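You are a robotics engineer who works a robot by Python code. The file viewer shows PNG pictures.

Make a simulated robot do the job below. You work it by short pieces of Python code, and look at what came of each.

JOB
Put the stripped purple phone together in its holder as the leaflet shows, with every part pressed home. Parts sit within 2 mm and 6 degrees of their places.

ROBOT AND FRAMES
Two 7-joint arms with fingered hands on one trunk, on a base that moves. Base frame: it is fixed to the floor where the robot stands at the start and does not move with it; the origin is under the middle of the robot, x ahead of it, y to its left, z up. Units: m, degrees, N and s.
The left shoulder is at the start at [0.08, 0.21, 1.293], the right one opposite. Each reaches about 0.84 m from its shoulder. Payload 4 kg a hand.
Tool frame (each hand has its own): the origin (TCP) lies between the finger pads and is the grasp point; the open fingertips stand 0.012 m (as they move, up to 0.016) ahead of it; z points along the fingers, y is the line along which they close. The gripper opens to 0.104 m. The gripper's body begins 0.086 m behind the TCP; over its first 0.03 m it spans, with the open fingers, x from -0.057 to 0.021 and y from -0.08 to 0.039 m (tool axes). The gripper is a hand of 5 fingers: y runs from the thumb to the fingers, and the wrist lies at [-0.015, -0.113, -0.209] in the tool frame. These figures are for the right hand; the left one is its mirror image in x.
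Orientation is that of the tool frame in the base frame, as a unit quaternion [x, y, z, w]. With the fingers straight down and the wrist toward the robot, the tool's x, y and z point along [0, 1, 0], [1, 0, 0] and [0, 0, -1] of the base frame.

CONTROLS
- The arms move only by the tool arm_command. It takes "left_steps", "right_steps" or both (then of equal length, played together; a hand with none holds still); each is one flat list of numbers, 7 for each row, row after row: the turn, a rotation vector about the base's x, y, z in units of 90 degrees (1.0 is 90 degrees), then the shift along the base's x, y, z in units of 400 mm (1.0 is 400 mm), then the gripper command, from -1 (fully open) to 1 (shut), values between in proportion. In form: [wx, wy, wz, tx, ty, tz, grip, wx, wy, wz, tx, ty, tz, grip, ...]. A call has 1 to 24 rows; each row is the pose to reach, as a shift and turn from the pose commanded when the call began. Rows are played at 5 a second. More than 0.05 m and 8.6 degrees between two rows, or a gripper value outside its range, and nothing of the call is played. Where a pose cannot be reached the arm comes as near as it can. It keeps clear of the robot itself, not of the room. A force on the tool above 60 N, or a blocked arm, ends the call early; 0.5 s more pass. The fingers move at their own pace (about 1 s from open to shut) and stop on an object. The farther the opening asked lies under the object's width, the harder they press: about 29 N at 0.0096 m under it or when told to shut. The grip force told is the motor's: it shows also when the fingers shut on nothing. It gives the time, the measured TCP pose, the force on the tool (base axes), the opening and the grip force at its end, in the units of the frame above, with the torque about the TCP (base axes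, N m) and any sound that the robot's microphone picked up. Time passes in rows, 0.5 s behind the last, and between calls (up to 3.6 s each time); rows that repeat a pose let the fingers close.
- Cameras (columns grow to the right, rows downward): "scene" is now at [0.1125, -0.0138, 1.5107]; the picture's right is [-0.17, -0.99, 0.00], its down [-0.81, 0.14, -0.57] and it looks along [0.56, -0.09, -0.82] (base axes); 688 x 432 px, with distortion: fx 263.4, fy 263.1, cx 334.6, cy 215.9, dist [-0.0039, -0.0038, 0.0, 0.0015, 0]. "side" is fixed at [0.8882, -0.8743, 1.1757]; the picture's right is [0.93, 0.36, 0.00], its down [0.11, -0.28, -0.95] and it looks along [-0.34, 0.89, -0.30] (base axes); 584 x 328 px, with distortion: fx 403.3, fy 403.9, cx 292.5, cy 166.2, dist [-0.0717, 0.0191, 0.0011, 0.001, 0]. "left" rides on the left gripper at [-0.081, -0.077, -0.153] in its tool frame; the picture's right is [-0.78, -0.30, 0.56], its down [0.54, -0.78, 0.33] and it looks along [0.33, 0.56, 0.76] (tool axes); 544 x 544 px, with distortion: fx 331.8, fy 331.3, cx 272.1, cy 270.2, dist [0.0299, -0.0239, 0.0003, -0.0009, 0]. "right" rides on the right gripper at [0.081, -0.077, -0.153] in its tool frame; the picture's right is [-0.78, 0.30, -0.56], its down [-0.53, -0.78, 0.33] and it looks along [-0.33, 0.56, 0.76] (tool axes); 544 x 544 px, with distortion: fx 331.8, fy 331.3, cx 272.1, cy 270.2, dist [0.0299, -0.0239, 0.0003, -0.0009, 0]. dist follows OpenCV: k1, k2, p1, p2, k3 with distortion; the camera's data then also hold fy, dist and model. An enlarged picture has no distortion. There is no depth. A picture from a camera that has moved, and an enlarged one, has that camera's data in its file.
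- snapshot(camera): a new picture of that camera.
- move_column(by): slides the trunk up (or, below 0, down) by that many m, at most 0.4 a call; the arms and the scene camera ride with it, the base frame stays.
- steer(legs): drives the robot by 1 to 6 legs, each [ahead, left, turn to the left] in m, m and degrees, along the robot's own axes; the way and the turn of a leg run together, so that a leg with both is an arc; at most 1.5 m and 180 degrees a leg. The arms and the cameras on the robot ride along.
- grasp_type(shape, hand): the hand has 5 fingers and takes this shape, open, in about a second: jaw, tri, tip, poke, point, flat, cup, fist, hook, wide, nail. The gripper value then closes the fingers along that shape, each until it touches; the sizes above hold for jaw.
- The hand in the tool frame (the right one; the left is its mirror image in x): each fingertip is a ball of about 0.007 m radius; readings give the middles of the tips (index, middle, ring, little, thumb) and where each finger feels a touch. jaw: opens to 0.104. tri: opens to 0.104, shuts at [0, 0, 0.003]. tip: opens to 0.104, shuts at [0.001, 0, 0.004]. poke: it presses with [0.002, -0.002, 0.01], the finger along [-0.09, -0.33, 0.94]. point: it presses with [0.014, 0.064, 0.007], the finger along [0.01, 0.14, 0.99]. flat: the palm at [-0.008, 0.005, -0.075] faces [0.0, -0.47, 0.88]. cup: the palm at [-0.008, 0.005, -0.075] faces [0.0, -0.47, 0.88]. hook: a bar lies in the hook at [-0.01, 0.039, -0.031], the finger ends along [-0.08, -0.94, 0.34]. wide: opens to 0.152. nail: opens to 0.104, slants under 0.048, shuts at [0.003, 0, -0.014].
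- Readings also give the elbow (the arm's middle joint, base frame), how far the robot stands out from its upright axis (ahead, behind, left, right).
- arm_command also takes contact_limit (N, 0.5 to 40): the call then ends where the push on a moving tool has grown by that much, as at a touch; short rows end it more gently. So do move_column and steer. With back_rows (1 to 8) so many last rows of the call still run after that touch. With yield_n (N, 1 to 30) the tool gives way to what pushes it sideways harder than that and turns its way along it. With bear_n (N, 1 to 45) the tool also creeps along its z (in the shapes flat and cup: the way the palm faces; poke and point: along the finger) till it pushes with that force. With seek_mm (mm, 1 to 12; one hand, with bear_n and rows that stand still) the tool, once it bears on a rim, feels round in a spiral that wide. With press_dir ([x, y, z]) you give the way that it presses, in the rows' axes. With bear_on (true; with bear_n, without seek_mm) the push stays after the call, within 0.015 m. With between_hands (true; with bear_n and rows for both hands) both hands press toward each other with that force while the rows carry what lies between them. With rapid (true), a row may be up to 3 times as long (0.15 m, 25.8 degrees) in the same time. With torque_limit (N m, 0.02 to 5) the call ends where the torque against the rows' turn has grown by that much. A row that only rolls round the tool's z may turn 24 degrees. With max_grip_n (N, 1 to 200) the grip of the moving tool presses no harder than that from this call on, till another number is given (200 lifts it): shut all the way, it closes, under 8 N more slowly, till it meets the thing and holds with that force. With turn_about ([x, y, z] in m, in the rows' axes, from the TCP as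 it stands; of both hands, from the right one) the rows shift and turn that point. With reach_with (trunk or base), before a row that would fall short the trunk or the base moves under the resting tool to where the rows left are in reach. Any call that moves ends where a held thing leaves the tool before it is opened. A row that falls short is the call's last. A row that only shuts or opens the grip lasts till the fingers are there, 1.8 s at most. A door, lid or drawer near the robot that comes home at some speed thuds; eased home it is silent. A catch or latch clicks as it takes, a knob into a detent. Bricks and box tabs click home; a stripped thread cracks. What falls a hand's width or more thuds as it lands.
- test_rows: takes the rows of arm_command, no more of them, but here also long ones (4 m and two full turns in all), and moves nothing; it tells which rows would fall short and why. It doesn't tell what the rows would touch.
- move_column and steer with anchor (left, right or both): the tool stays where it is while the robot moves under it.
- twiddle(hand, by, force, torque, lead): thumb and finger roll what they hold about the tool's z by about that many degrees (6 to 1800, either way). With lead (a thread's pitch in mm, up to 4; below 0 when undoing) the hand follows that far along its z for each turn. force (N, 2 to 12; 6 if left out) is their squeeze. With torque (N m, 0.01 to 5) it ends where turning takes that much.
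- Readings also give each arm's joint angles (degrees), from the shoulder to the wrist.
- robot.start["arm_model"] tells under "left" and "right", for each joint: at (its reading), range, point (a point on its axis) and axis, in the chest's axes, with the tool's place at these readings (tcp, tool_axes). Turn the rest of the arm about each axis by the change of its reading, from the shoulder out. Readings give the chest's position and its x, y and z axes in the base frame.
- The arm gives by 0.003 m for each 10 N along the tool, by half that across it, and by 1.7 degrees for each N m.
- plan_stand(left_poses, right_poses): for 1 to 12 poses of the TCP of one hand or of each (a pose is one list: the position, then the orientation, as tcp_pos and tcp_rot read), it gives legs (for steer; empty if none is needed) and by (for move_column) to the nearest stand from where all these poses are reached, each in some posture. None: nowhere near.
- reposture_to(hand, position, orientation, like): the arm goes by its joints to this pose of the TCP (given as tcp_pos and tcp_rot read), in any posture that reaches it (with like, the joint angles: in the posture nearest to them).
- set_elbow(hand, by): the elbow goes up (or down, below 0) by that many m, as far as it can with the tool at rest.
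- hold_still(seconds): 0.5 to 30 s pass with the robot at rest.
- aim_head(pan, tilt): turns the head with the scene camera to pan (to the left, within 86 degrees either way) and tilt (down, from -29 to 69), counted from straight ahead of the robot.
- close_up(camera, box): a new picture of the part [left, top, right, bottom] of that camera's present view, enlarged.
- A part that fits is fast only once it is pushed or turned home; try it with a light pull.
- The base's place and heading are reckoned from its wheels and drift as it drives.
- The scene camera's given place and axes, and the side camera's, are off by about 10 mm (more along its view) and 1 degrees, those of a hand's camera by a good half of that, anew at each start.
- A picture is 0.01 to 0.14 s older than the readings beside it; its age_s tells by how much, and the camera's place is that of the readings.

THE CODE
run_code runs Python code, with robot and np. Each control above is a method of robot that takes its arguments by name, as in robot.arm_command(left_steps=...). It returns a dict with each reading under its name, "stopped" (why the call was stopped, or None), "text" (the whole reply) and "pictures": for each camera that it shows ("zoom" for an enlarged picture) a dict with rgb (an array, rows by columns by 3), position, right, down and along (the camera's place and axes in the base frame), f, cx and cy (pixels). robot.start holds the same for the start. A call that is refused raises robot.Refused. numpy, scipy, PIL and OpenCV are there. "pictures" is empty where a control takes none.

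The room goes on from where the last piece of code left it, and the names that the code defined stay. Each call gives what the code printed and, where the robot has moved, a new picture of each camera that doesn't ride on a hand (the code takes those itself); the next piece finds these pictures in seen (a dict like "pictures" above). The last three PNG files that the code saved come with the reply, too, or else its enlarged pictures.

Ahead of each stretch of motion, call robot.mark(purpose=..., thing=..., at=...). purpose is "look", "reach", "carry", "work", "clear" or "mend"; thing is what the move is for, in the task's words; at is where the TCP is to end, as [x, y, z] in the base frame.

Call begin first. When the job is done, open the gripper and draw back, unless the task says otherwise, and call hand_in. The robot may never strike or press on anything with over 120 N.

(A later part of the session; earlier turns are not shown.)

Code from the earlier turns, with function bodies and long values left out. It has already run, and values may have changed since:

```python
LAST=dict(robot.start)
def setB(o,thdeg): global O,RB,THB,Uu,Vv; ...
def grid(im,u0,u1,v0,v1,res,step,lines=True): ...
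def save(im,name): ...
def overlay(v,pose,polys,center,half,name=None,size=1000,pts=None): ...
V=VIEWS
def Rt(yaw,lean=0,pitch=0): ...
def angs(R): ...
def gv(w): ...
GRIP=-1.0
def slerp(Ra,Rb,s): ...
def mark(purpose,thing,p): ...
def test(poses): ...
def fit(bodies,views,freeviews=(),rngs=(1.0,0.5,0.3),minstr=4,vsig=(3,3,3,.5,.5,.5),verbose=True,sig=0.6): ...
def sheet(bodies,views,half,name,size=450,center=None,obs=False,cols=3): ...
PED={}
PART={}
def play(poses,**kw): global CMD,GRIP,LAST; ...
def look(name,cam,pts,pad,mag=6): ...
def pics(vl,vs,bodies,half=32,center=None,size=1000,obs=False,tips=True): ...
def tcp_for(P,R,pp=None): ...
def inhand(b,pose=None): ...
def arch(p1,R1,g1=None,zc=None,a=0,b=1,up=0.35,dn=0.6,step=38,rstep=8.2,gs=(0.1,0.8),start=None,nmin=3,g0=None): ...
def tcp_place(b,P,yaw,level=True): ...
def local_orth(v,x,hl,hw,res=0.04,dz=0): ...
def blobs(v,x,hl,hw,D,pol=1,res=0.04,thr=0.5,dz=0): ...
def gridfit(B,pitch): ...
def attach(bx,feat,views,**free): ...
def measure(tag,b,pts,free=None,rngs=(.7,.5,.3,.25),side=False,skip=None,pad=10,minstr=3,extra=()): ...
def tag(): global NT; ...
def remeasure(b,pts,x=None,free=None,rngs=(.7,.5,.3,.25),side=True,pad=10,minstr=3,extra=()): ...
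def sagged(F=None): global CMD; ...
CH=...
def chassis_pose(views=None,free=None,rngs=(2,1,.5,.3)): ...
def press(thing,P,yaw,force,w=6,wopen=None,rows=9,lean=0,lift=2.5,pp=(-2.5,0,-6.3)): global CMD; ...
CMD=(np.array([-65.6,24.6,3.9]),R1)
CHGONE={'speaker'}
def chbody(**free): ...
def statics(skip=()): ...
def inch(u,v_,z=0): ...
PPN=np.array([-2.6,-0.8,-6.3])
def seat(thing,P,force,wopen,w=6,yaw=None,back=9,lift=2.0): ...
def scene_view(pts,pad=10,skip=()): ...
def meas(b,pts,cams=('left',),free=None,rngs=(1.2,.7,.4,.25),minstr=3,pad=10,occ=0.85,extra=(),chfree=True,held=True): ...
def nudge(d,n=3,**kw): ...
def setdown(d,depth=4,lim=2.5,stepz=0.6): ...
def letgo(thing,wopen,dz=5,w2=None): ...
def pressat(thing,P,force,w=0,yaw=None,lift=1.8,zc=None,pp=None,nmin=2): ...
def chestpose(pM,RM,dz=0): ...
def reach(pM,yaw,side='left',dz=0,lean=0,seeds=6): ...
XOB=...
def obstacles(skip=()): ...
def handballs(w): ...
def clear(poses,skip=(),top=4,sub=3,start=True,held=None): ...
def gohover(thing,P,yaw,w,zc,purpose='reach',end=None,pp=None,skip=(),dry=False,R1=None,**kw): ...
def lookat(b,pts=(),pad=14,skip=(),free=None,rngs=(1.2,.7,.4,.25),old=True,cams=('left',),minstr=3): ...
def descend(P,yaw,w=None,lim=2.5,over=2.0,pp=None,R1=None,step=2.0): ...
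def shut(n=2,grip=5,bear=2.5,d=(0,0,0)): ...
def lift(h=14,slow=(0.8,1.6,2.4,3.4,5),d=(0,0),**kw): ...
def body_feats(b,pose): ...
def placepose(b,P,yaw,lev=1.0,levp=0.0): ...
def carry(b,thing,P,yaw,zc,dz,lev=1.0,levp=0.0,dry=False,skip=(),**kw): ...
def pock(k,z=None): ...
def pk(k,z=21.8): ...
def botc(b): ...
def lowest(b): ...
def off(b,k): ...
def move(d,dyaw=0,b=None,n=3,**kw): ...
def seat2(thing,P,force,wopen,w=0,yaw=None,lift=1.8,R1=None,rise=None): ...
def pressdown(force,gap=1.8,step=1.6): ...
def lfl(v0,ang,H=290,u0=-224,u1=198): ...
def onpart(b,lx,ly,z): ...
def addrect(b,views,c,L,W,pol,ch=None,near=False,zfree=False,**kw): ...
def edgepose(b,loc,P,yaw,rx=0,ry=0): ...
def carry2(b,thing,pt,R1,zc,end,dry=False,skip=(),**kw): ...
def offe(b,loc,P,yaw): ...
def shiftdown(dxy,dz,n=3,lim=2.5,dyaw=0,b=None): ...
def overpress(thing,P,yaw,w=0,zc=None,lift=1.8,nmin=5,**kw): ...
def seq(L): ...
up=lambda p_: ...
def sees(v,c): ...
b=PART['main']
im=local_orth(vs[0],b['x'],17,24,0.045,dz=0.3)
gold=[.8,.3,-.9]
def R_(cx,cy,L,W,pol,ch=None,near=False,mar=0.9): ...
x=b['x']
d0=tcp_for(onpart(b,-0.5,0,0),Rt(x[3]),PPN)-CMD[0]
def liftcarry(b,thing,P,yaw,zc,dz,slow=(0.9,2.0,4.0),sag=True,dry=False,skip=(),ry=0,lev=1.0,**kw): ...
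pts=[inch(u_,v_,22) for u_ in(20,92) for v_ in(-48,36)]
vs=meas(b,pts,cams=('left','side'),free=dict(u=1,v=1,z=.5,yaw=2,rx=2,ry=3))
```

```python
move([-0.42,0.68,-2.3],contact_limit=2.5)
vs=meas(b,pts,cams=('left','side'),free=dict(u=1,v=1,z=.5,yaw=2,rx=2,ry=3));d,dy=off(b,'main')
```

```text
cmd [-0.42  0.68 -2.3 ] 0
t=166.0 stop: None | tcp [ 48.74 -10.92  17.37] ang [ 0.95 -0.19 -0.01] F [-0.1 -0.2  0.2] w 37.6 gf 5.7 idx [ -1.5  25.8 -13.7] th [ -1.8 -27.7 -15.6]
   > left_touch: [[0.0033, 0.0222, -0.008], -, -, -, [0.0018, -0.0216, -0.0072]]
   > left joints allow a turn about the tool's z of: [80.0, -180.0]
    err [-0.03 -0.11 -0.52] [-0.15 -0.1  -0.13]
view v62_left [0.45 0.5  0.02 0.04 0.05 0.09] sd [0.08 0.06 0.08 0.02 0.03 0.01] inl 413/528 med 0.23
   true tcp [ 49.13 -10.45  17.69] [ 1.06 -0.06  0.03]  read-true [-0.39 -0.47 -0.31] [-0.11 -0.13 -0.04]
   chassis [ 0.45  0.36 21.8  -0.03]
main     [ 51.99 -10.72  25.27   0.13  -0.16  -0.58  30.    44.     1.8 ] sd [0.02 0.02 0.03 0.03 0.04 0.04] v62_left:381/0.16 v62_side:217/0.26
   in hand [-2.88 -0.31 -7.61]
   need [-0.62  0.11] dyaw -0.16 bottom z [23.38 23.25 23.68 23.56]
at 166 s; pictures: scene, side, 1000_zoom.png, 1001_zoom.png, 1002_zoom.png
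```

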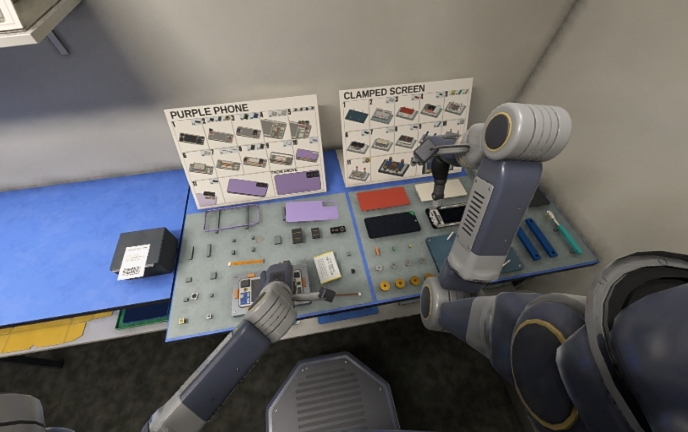

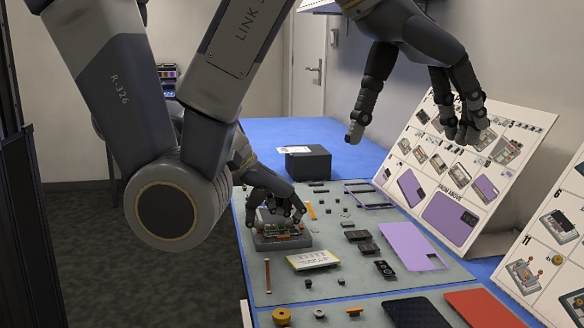

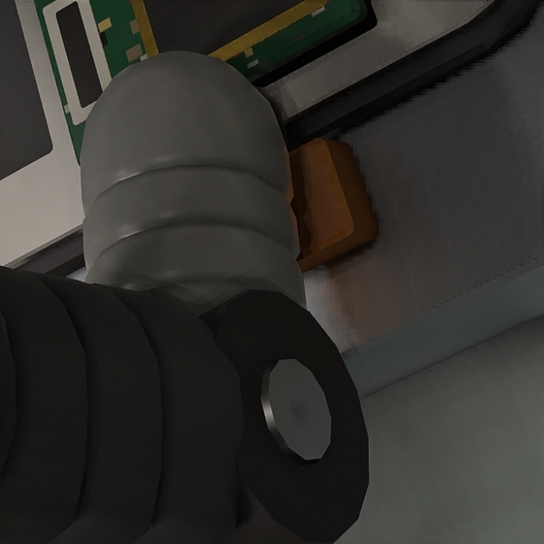

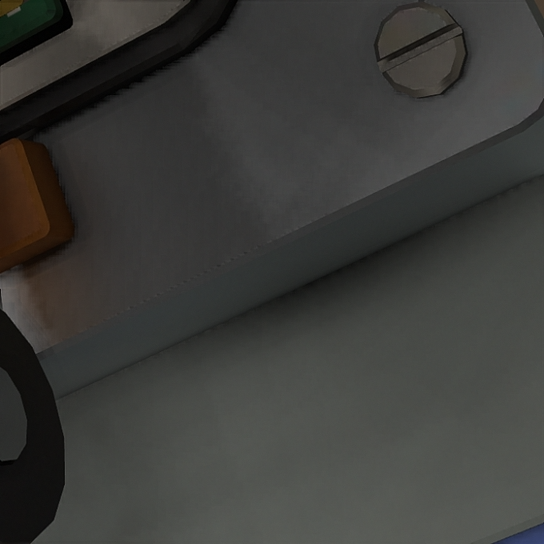

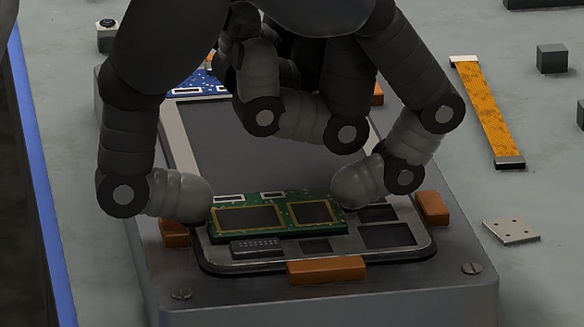

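```python
setdown([-0.55,0.05],depth=3.6,lim=2.5)
vs=meas(b,pts,cams=('left','side'),free=dict(u=1,v=1,z=.5,yaw=2,rx=2,ry=3));d,dy=off(b,'main');pics(vs[0],vs[1],[b,pk('main')],half=34)
```

```text
cmd [-0.55  0.05  0.  ]
t=167.8 stop: stopped in row 7 (left hand): the force on the tool changed by as much as was asked; the commanded pose now lies on the row's line, as far along as the tool got | tcp [ 48.05 -10.7   15.77] ang [ 0.95 -0.19 -0.01] F [-0.5  0.6  2.3] w 37.6 gf 5.3 idx [ -1.5  25.8 -13.7] th [ -0.8 -27.7 -14.8]
   > left_touch: [[0.0021, 0.0214, -0.0078], -, -, -, [0.0016, -0.024, -0.0079]]
   > left joints allow a turn about the tool's z of: [140.0, -180.0]
   > stopped in row 7 (left hand): the force on the tool changed by as much as was asked; the commanded pose now lies on the row's line, as far along as the tool got
    err [-0.52 -0.3   1.92] [-0.06 -0.13 -0.11]
view v63_left [1.15 0.45 0.32 0.01 0.11 0.01] sd [0.08 0.07 0.08 0.03 0.03 0.01] inl 391/527 med 0.26
   true tcp [ 48.76 -10.05  16.46] [ 1.04 -0.02  0.05]  read-true [-0.7  -0.64 -0.69] [-0.08 -0.17 -0.06]
   chassis [ 0.4   0.39 21.8  -0.  ]
main     [ 51.63 -10.23  24.11   0.13  -0.54   0.19  30.    44.     1.8 ] sd [0.02 0.02 0.03 0.03 0.04 0.04] v63_left:380/0.16 v63_side:216/0.25
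   in hand [-2.87 -0.21 -7.55]
   need [-0.27 -0.32] dyaw -0.13 bottom z [22.57 22.15 22.47 22.05]
at 168 s; pictures: scene, side, a.png, b.png
```

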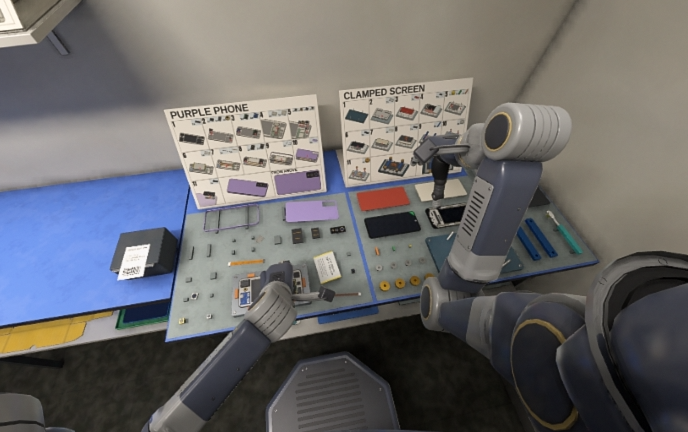

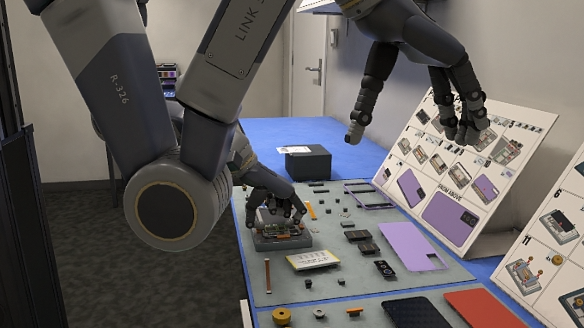

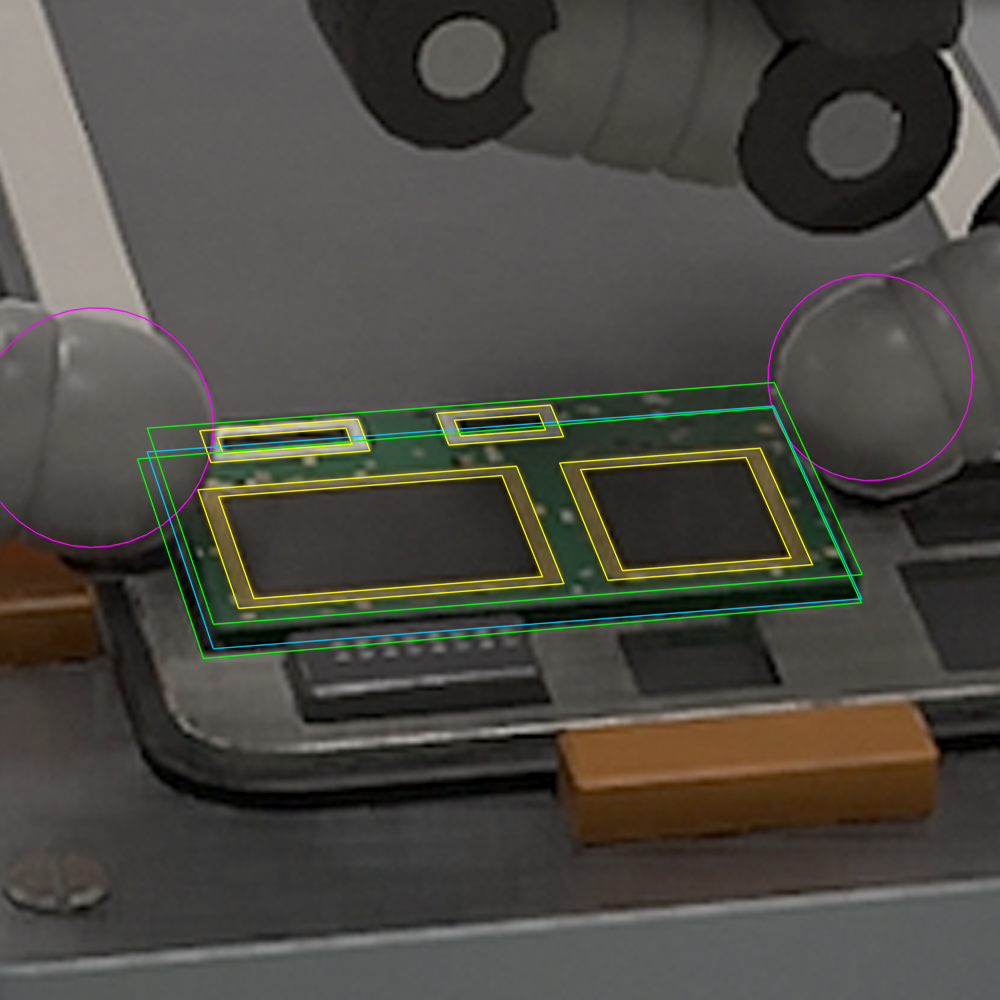

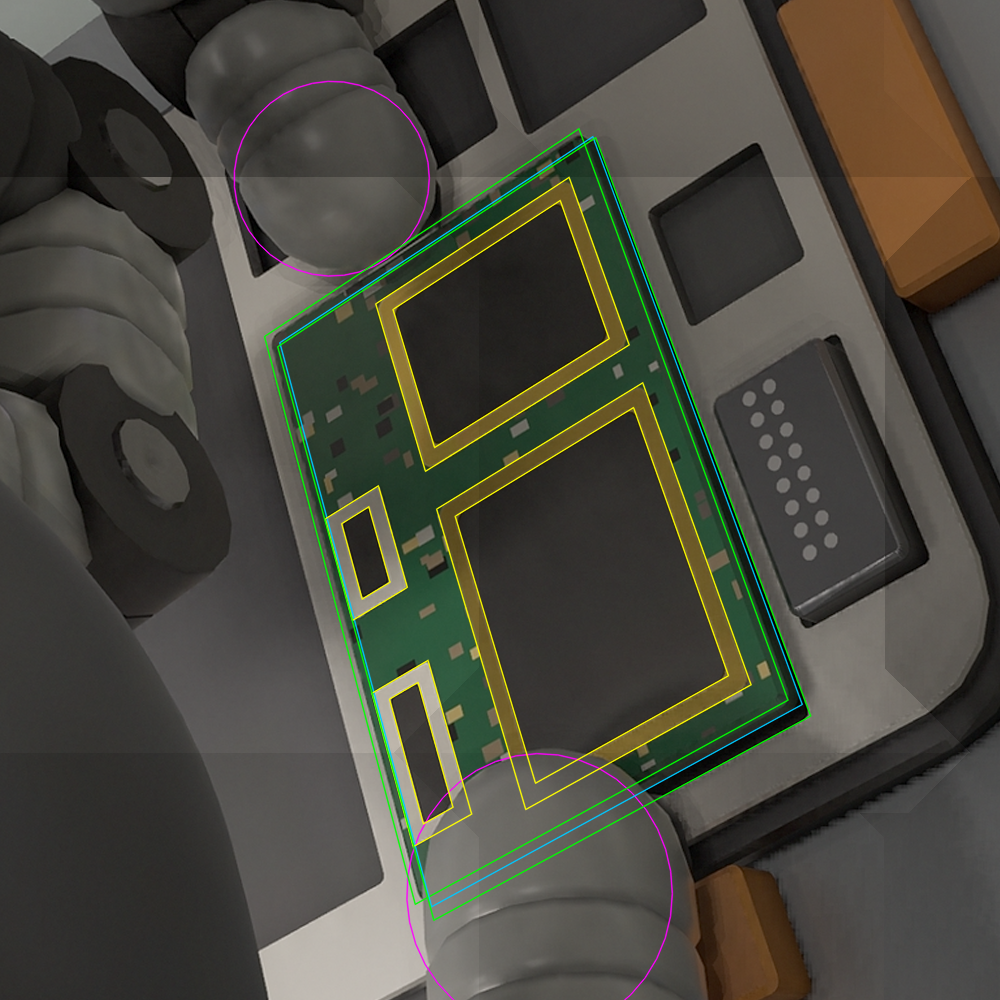

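```python
def release_over(thing,P,wopen,yaw=None,w=0,lift=1.8,top=None,n_close=3):
    """open, rise over the part's top while closing the nails, end just above P"""
    sagged();p0,Ra=CMD;R1=Rt(angs(Ra)[0] if yaw is None else yaw);pp=np.array([-3.0,-2.3 if w<4 else -1.0,-6.3]);pt=tcp_for(np.array(P,float)+[0,0,lift],R1,pp)
    top=pt[2]+1.0 if top is None else top;g1=gv(wopen);g2=gv(w);mark('work',thing,pt-[0,0,lift])
    ps_=[(p0,Ra,g1),(p0+[0,0,0.8],Ra,g1),(np.r_[p0[:2],(p0[2]+top)/2+0.5],Ra,g1),(np.r_[p0[:2],top],Ra,g1)]
    for i in range(1,n_close+1):
        e=i/n_close;ps_.append((np.r_[p0[:2]+(pt[:2]-p0[:2])*e,top+(pt[2]-top)*e*e],slerp(Ra,R1,e),g1+(g2-g1)*min(1,e*1.5)))
    return play(ps_)
release_over('mainboard',inch(51,-11,24.0),43,yaw=0.5,n_close=4)
b['x'][2]=23.8
vs=meas(b,pts,cams=('left','side'),free=dict(u=1,v=1,z=.5,yaw=2,rx=2,ry=3),held=False);d,dy=off(b,'main');pics(vs[0],vs[1],[b,pk('main')],half=34)
```

```text
t=170.3 stop: None | tcp [46.44 -8.78 20.47] ang [ 0.54 -0.14  0.09] F [-0.1  0.2 -0.7] w 9.3 gf 0.0 idx [ -3.8   8.2 -12.3] th [ -2.  -17.8 -15.1]
   > left joints allow a turn about the tool's z of: [140.0, -180.0]
    err [-1.94 -0.44  0.97] [ 0.1  -0.14  0.04]
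view v64_left [ 1.35  0.18  0.19 -0.07  0.04  0.01] sd [0.1  0.07 0.07 0.03 0.04 0.01] inl 422/550 med 0.31
   true tcp [47.52 -8.54 19.73] [ 0.55 -0.03 -0.02]  read-true [-1.08 -0.25  0.74] [-0.01 -0.11  0.11]
   chassis [ 0.42  0.34 21.8   0.03]
main     [ 51.54 -10.29  23.84   0.59   0.04   0.04  30.    44.     1.8 ] sd [0.02 0.02 0.04 0.04 0.05 0.06] v64_left:222/0.15 v64_side:154/0.22
   need [-0.16 -0.29] dyaw -0.56 bottom z [22.04 22.07 22.02 22.05]
at 170 s; pictures: scene, side, a.png, b.png
```

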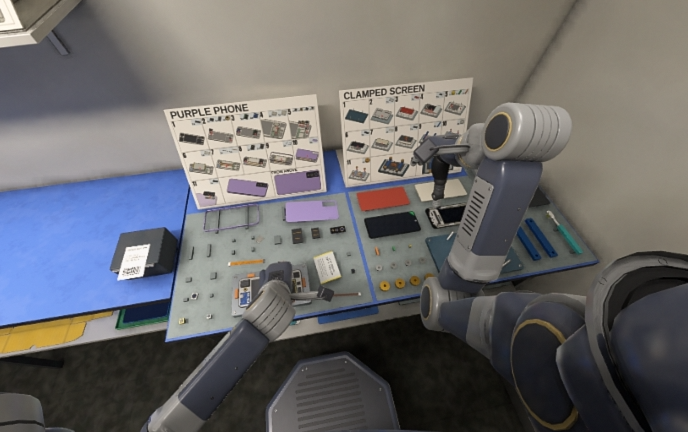

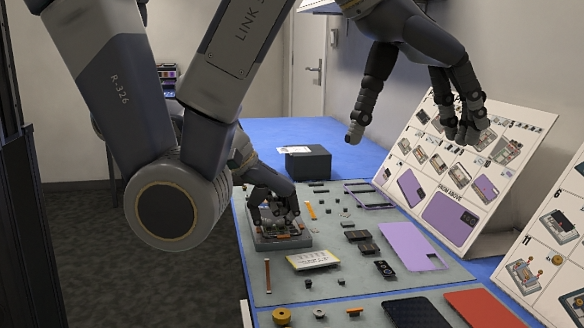

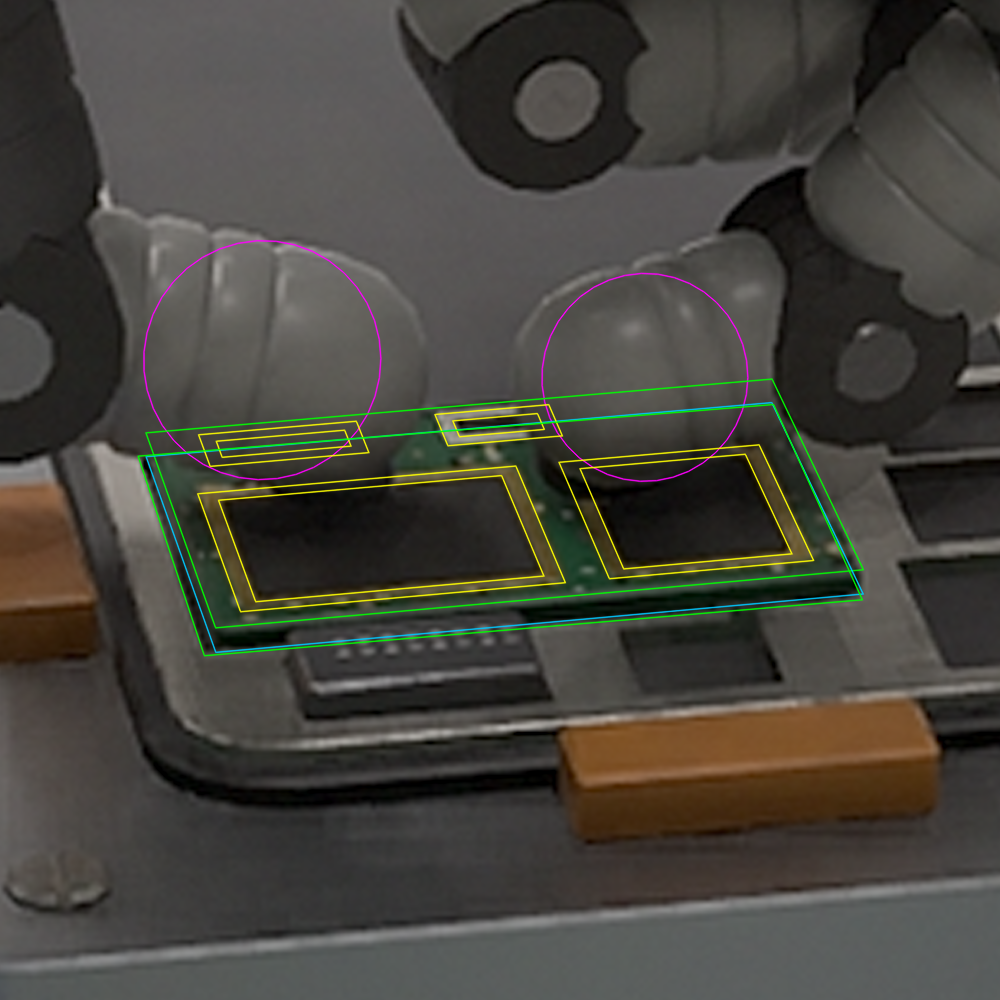

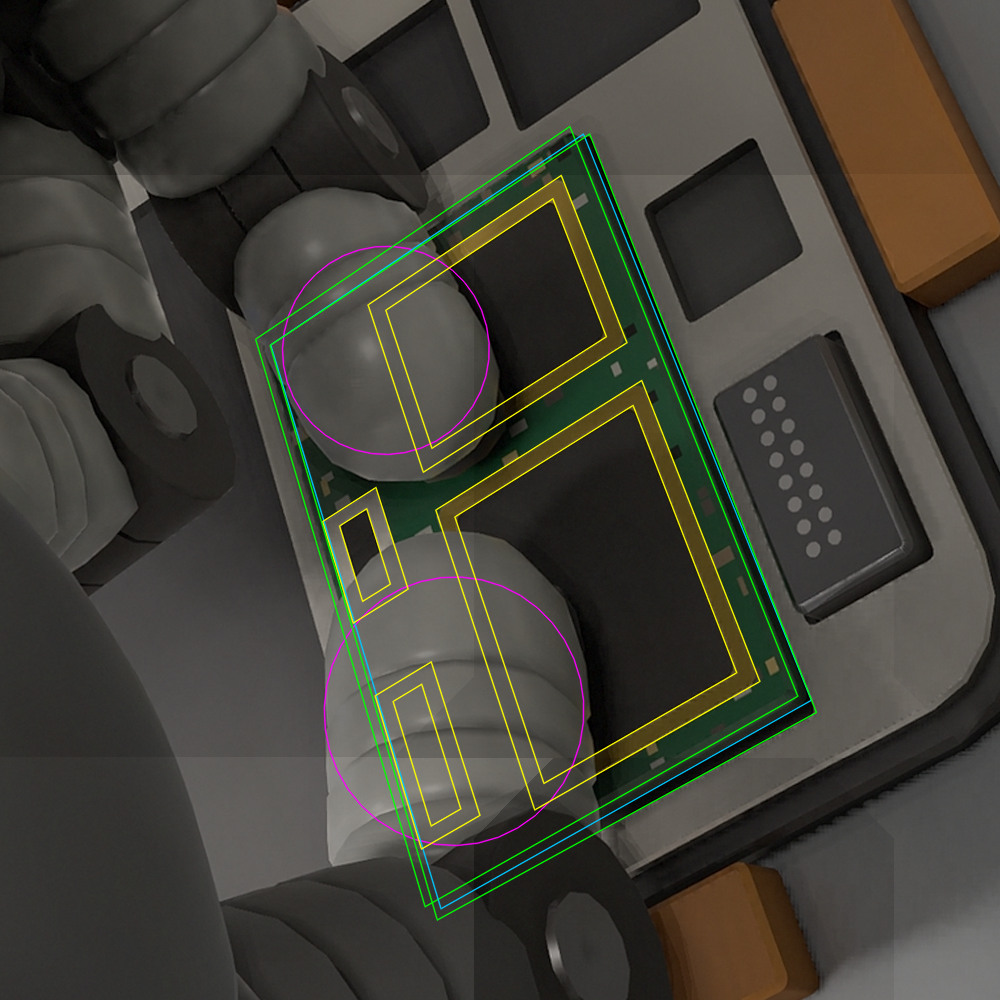

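```python
def press_check(b,k,force,gap,ztop,cams=('left','side'),half=30):
    r=pressdown(force,gap=gap);Fz=max((RB.T@np.array(LAST['left_wrist_force']))[2],0)
    b['x'][2]=ztop
    vs=meas(b,pts,cams=cams,free=dict(u=1,v=1,z=1,yaw=2,rx=3,ry=3),held=False,rngs=(1.5,1,.6,.4,.25));sagged([0,0,Fz*1.3])
    off(b,k);pics(vs[0],vs[1] if len(vs)>1 else None,[b,pk(k)] if isinstance(k,str) else [b],half=half);return vs
vs=press_check(b,'main',12,3.5,22.5,half=34)
```

```text
t=172.6 stop: stopped in row 8 (left hand): the force on the tool changed by as much as was asked; the commanded pose now lies on the row's line, as far along as the tool got | tcp [47.78 -8.23 15.77] ang [ 0.69 -0.34  0.2 ] F [-0.2  1.   1.3] w 0.0 gf 5.2 idx [ -5.1   2.6 -14.8] th [ -2.9  -8.  -16.3]
   > left joints allow a turn about the tool's z of: [140.0, -170.0]
   > heard: snap
   > stopped in row 8 (left hand): the force on the tool changed by as much as was asked; the commanded pose now lies on the row's line, as far along as the tool got
    err [0.26 0.3  8.9 ] [ 0.2  -0.28  0.14]
view v65_left [ 0.78  1.86 -0.15 -0.3   0.18  0.04] sd [0.1  0.07 0.08 0.03 0.04 0.02] inl 379/522 med 0.55
   true tcp [48.1  -7.73 15.41] [ 0.71 -0.09 -0.11]  read-true [-0.33 -0.5   0.36] [-0.02 -0.25  0.31]
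   chassis [ 0.46  0.03 21.8  -0.04]
main     [ 51.37 -10.98  22.73  -0.02  -0.04   0.99  30.    44.     1.8 ] sd [0.02 0.02 0.05 0.05 0.06 0.19] v65_left:155/0.18 v65_side:107/0.17
   need [0.07 0.03] dyaw -0.02 bottom z [21.2  21.17 20.69 20.65]
at 173 s; pictures: scene, side, a.png, b.png
```

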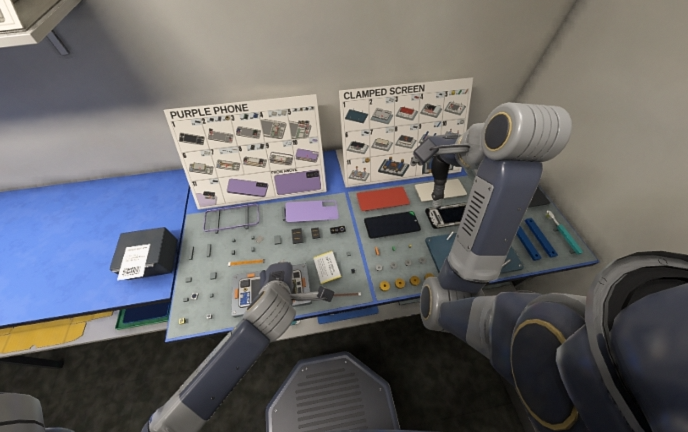

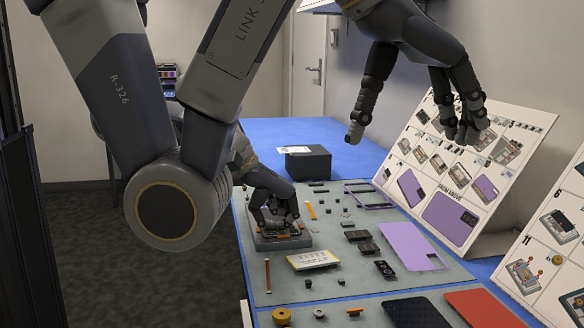

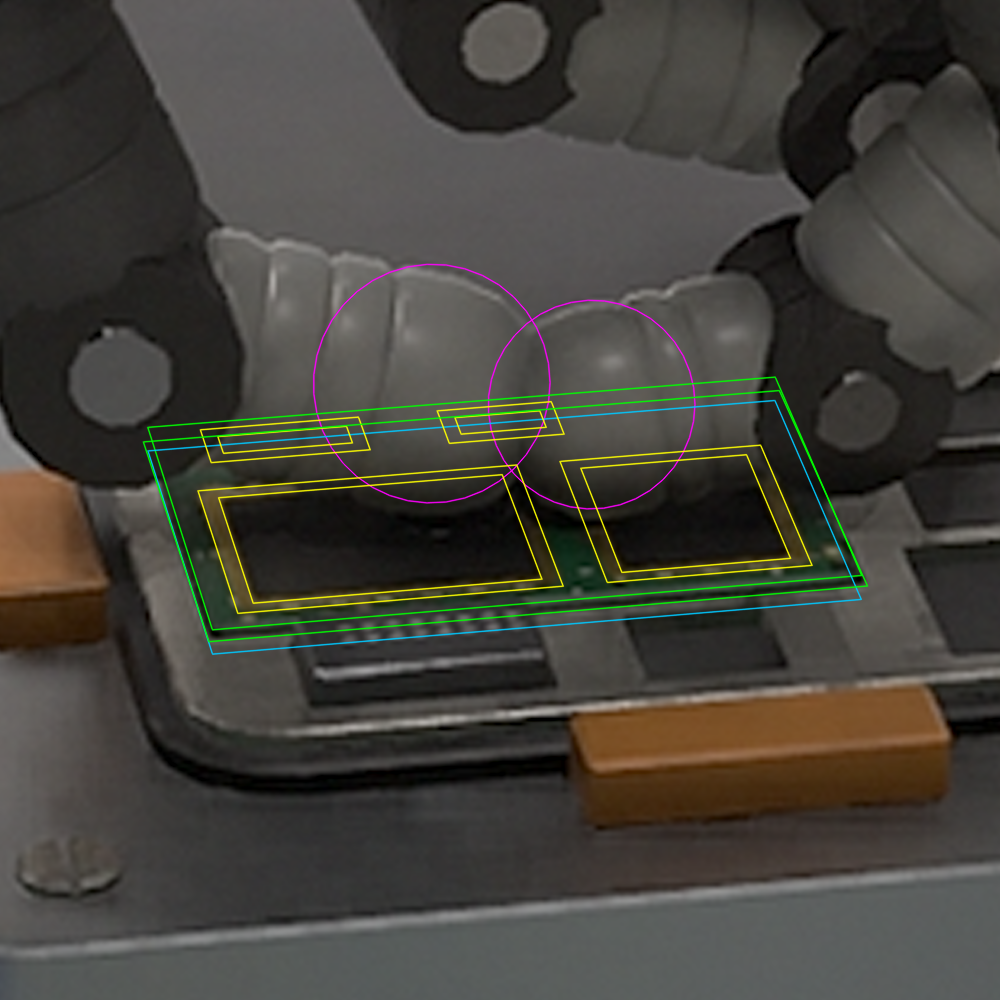

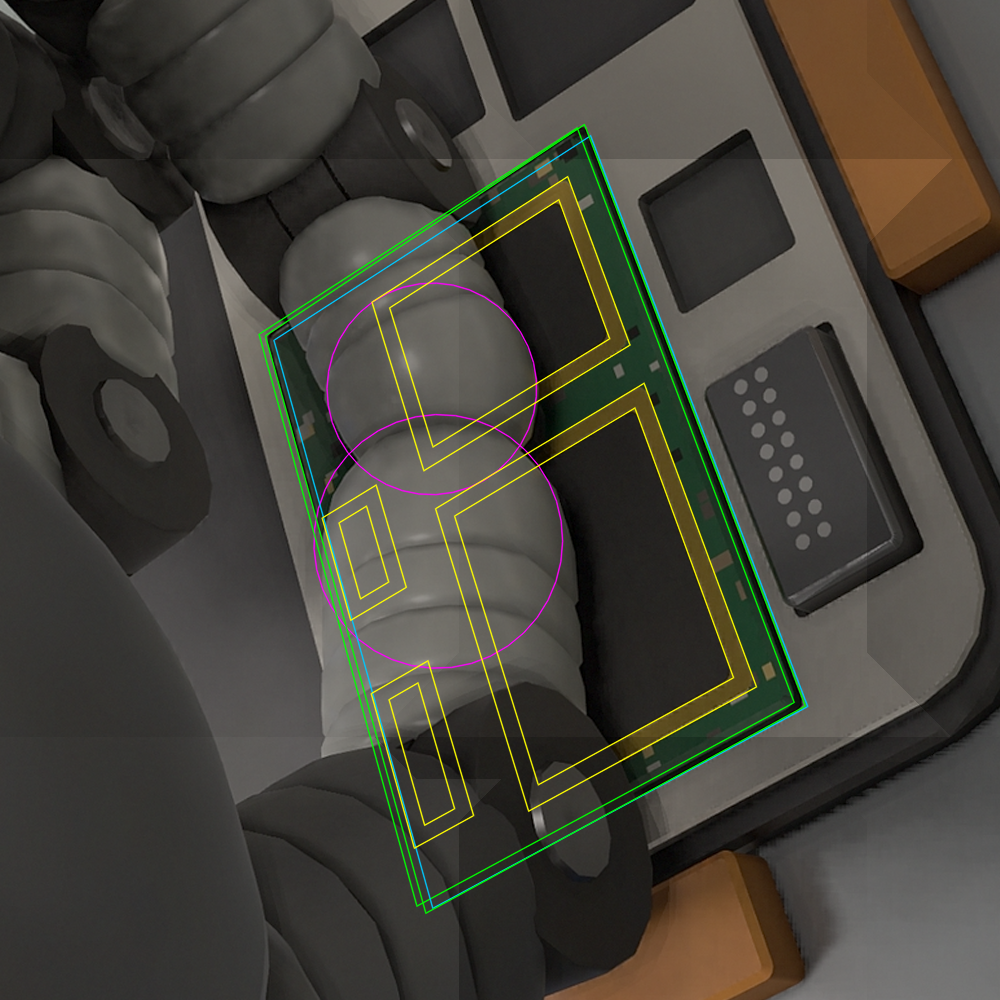

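```python
CHGONE.add('main');XOB['mainP']=(51.4,-11,0,30,44,0,22.6);MAIN=PART['main']
b=PART['shB'];x=b['x'];print(np.round(x,2),b['feats']);print(np.round(PART['shS']['x'],2));print({k:np.round(PED[k]['x'],1) for k in('pE','pF')});print(np.round(PART['speaker']['x'],2),np.round(PART['motor']['x'],2))
for dy in (0,-3,-6,-9):
  for o in (0,2,3.5,5):
    R1=Rt(x[3]+dy);print(dy,o,end='');clear([(tcp_for(onpart(b,-o,0,0),R1,PPN),R1,gv(21.5))],skip=['shB'],start=False,top=3)
vsd=look('shB_side','side',[x[:3]],25);vsc=scene_view([x[:3],[-105,131,9],[23,150,6]],25);b['vs']=[vsd,vsc]
sheet([b],[vsd,vsc,V['p_scene'],V['a_left']],20,'a.png',size=700,cols=2)
```

```text
[-30.05 162.84   1.22 -44.95   0.     0.    17.51  21.69   1.5 ] [('top', {'pol': 1, 'ch': [1.5, -1.2, 0]})]
[32.44 75.55  1.36 11.73  0.    0.   17.59 13.46  1.5 ]
{'pE': array([-48.8, 170. ,   9.2,   0. ,   0. ,   0. ,   7.9,   8. ,   9. ]), 'pF': array([-48.8, 130.7,   9.3,   0. ,   0. ,   0. ,   7.9,   9.6,   9. ])}
[-64.69  22.19  24.88   0.52   1.46   0.05  23.65  18.62   4.11] [-65.84   6.1   23.95   0.08   1.83  -0.94   9.6    9.6    3.8 ]
0 0  clear: pF -4.6(thumb@0.0), pE 8.6(thumb@0.0), frameR 24.2(curl@0.0)  n=1
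0 2  clear: pF -2.6(thumb@0.0), pE 7.1(thumb@0.0), frameN 24.0(idx2@0.0)  n=1
0 3.5  clear: pF -1.1(thumb@0.0), pE 6.0(thumb@0.0), frameR 22.5(idx2@0.0)  n=1
0 5  clear: pF 0.4(thumb@0.0), pE 5.0(thumb@0.0), frameR 21.0(idx2@0.0)  n=1
-3 0  clear: pF -2.8(thumb@0.0), pE 7.8(thumb@0.0), pG 23.5(idx@0.0)  n=1
-3 2  clear: pF -0.8(thumb@0.0), pE 6.4(thumb@0.0), frameR 24.2(curl@0.0)  n=1
-3 3.5  clear: pF 0.7(thumb@0.0), pE 5.3(thumb@0.0), frameR 24.2(curl@0.0)  n=1
-3 5  clear: pF 2.2(thumb@0.0), pE 4.3(thumb@0.0), frameN 22.9(idx2@0.0)  n=1
-6 0  clear: pF -0.9(thumb@0.0), pE 7.0(thumb@0.0), pG 22.0(idx@0.0)  n=1
-6 2  clear: pF 1.1(thumb@0.0), pE 5.6(thumb@0.0), pG 24.0(idx@0.0)  n=1
-6 3.5  clear: pF 2.6(thumb@0.0), pE 4.6(thumb@0.0), frameR 24.2(curl@0.0)  n=1
-6 5  clear: pE 3.5(thumb@0.0), pF 4.1(thumb@0.0), frameR 24.2(curl@0.0)  n=1
-9 0  clear: pF 0.9(thumb@0.0), pE 6.2(thumb@0.0), pG 20.4(idx@0.0)  n=1
-9 2  clear: pF 2.9(thumb@0.0), pE 4.8(thumb@0.0), pG 22.4(idx@0.0)  n=1
-9 3.5  clear: pE 3.8(thumb@0.0), pF 4.4(thumb@0.0), pG 23.9(idx@0.0)  n=1
-9 5  clear: pE 2.7(thumb@0.0), pF 5.8(thumb@0.0), frameR 24.3(curl@0.0)  n=1
view v66_scene [-2.65 -1.96  0.24  0.01 -0.11 -0.12] sd [0.36 0.28 0.3  0.03 0.03 0.01] inl 877/894 med 0.12
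at 173 s; pictures: a.png
```

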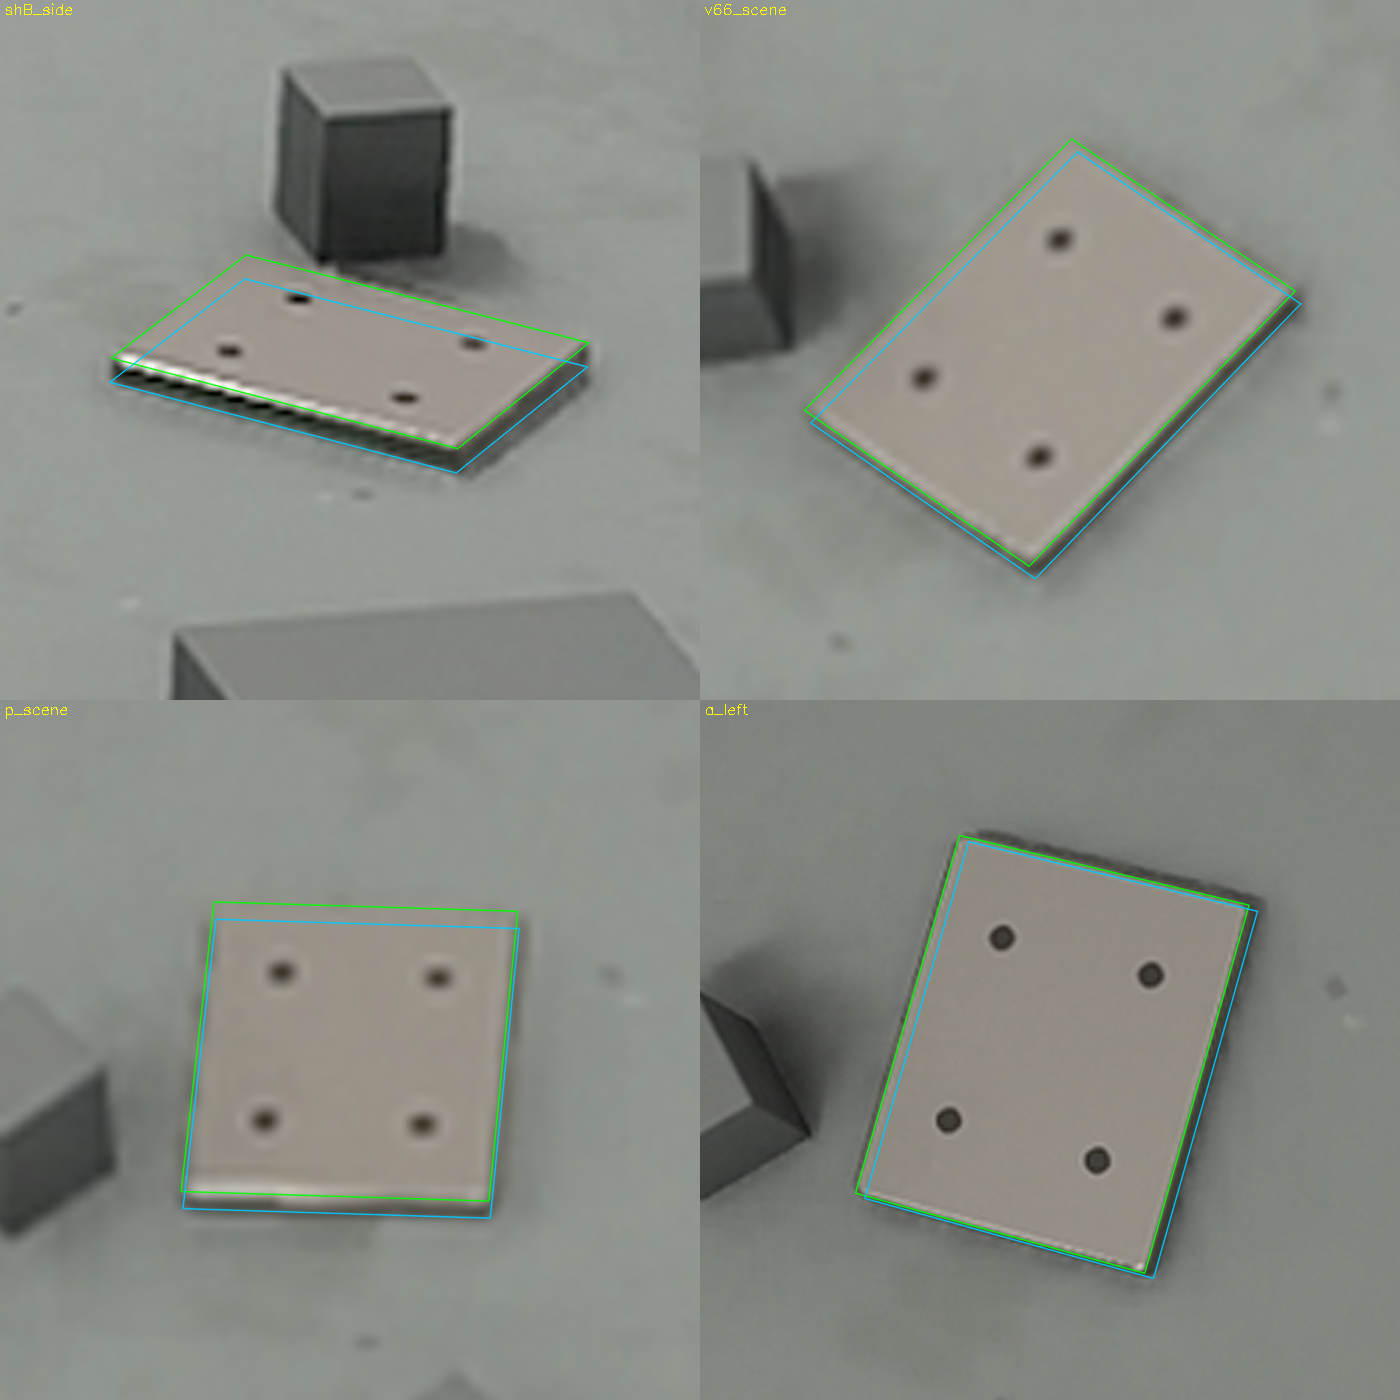

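```python
def holes(a,c): return [('circ',dict(D=1.4,c=[s1*a,s2*c,0],pol=-1,n=12)) for s1 in(-1,1) for s2 in(-1,1)]
b['feats']=holes(4.5,5.5);b['x'][2]=1.6;b['x'][6:9]=[18,22,1.6];b['free']=dict(u=.5,v=.5,z=.5,yaw=1);fit([b],b['vs']+[V['p_scene'],V['a_left']],rngs=(.5,.4,.3),minstr=3)
s_=PART['shS'];s_['feats']=holes(4.5,3.5);s_['x'][2]=1.6;s_['x'][6:9]=[18,14,1.6];s_['free']=dict(u=.5,v=.5,z=.5,yaw=1);fit([s_],[V['p_scene'],V['a_scene'],V['p_side'],V['p_right'],V['p_left']],rngs=(.5,.4,.3),minstr=3)
x=b['x']
gohover('big shield',onpart(b,-2.8,0,10),x[3]-7,21.5,36,a=0.1,b=0.9,up=0.25,dn=0.55,nmin=9,end=onpart(b,-2.8,0,0))
pts=[PED[k]['x'][:3] for k in ('pE','pF','pG')]+[[32,75,0]]
vs=lookat(b,pts,cams=('left','side'),free=dict(u=.5,v=.5,yaw=1),rngs=(.6,.4,.3));pics(vs[0],vs[1],[b,PED['pF']],half=50)
# the parts already in, now that the hand is away
box=[inch(u_,v_,22) for u_ in(-85,85) for v_ in(-42,42)];vsd=look('chk_side','side',box,6);vsc=scene_view(box,8)
chassis_pose([vsd,vsc],free=dict(u=.5,v=.5,yaw=.5),rngs=(.8,.5,.3))
for k in ('speaker','motor','ear','sub','main'):
    bb=PART[k];bb['free']=dict(u=.5,v=.5,z=.7,yaw=1);fit([bb],[vsd,vsc],rngs=(.8,.5,.3),minstr=3)
overlay(vsd,vsd['pose'],[],[0,0,22],62,'c.png',1400)
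```

```text
shB      [-30.01 162.9    1.39 -45.08   0.     0.    18.    22.     1.6 ] sd [0.02 0.03 0.05 0.18] shB_side:48/0.17 v66_scene:48/0.06 p_scene:48/0.17 a_left:48/0.07
shS      [32.49 75.57  1.56 11.61  0.    0.   18.   14.    1.6 ] sd [0.02 0.02 0.03 0.18] p_scene:48/0.09 a_scene:48/0.12 p_side:48/0.12 p_right:48/0.36 p_left:48/0.04
  clear: pF 6.8(thumb@10.0), pE 7.7(thumb@10.0), shB 10.0(idx@10.0), mainP 14.5(idx@0.0), chassis 15.3(idx@0.0)  n=11
t=175.5 stop: None | tcp [-33.19 167.18   2.15] ang [-52.16   0.19  -0.39] F [0.9 0.7 0. ] w 21.8 gf 0.1 idx [ -3.6  18.8 -12.7] th [ -2.  -19.1 -15.1]
   > left joints allow a turn about the tool's z of: [70.0, -170.0]
    err [-0.23 -0.25 -1.55] [-0.09  0.42 -0.08]
view v67_left [-0.52 -0.09 -0.35 -0.01  0.05  0.05] sd [0.12 0.11 0.06 0.03 0.04 0.02] inl 251/284 med 0.42
   true tcp [-33.92 167.45   1.35] [-52.11   0.14  -0.42]  read-true [ 0.73 -0.27  0.8 ] [-0.05  0.04  0.04]
shB      [-30.01 162.96   1.39 -45.08   0.     0.    18.    22.     1.6 ] sd [0.02 0.02 0.13] v67_left:48/0.46 v67_side:48/0.21
view v68_scene [-0.47 -1.92 -0.39  0.05  0.03 -0.03] sd [0.55 0.43 0.31 0.04 0.04 0.02] inl 1101/1114 med 0.10
chassis  [  0.37   0.04  21.8   -0.07   0.     0.   160.6   72.6    0.  ] sd [0.02 0.01 0.01] chk_side:643/0.14 v68_scene:666/0.09
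Traceback (most recent call last):
  File "code123", line 12, in <module>
    bb=PART[k];bb['free']=dict(u=.5,v=.5,z=.7,yaw=1);fit([bb],[vsd,vsc],rngs=(.8,.5,.3),minstr=3)
                                                     ~~~^^^^^^^^^^^^^^^^^^^^^^^^^^^^^^^^^^^^^^^^^
  File "code24", line 75, in fit
    s=least_squares(res,x,max_nfev=30,x_scale='jac',diff_step=None);x=s.x;rr=res(x,True)
  File "code24", line 73, in res
    r=np.concatenate(r)/sig;r=np.sign(r)*np.sqrt(np.log1p(r*r))
      ~~~~~~~~~~~~~~^^^
ValueError: need at least one array to concatenate
at 176 s; pictures: scene, side, a.png, b.png
```

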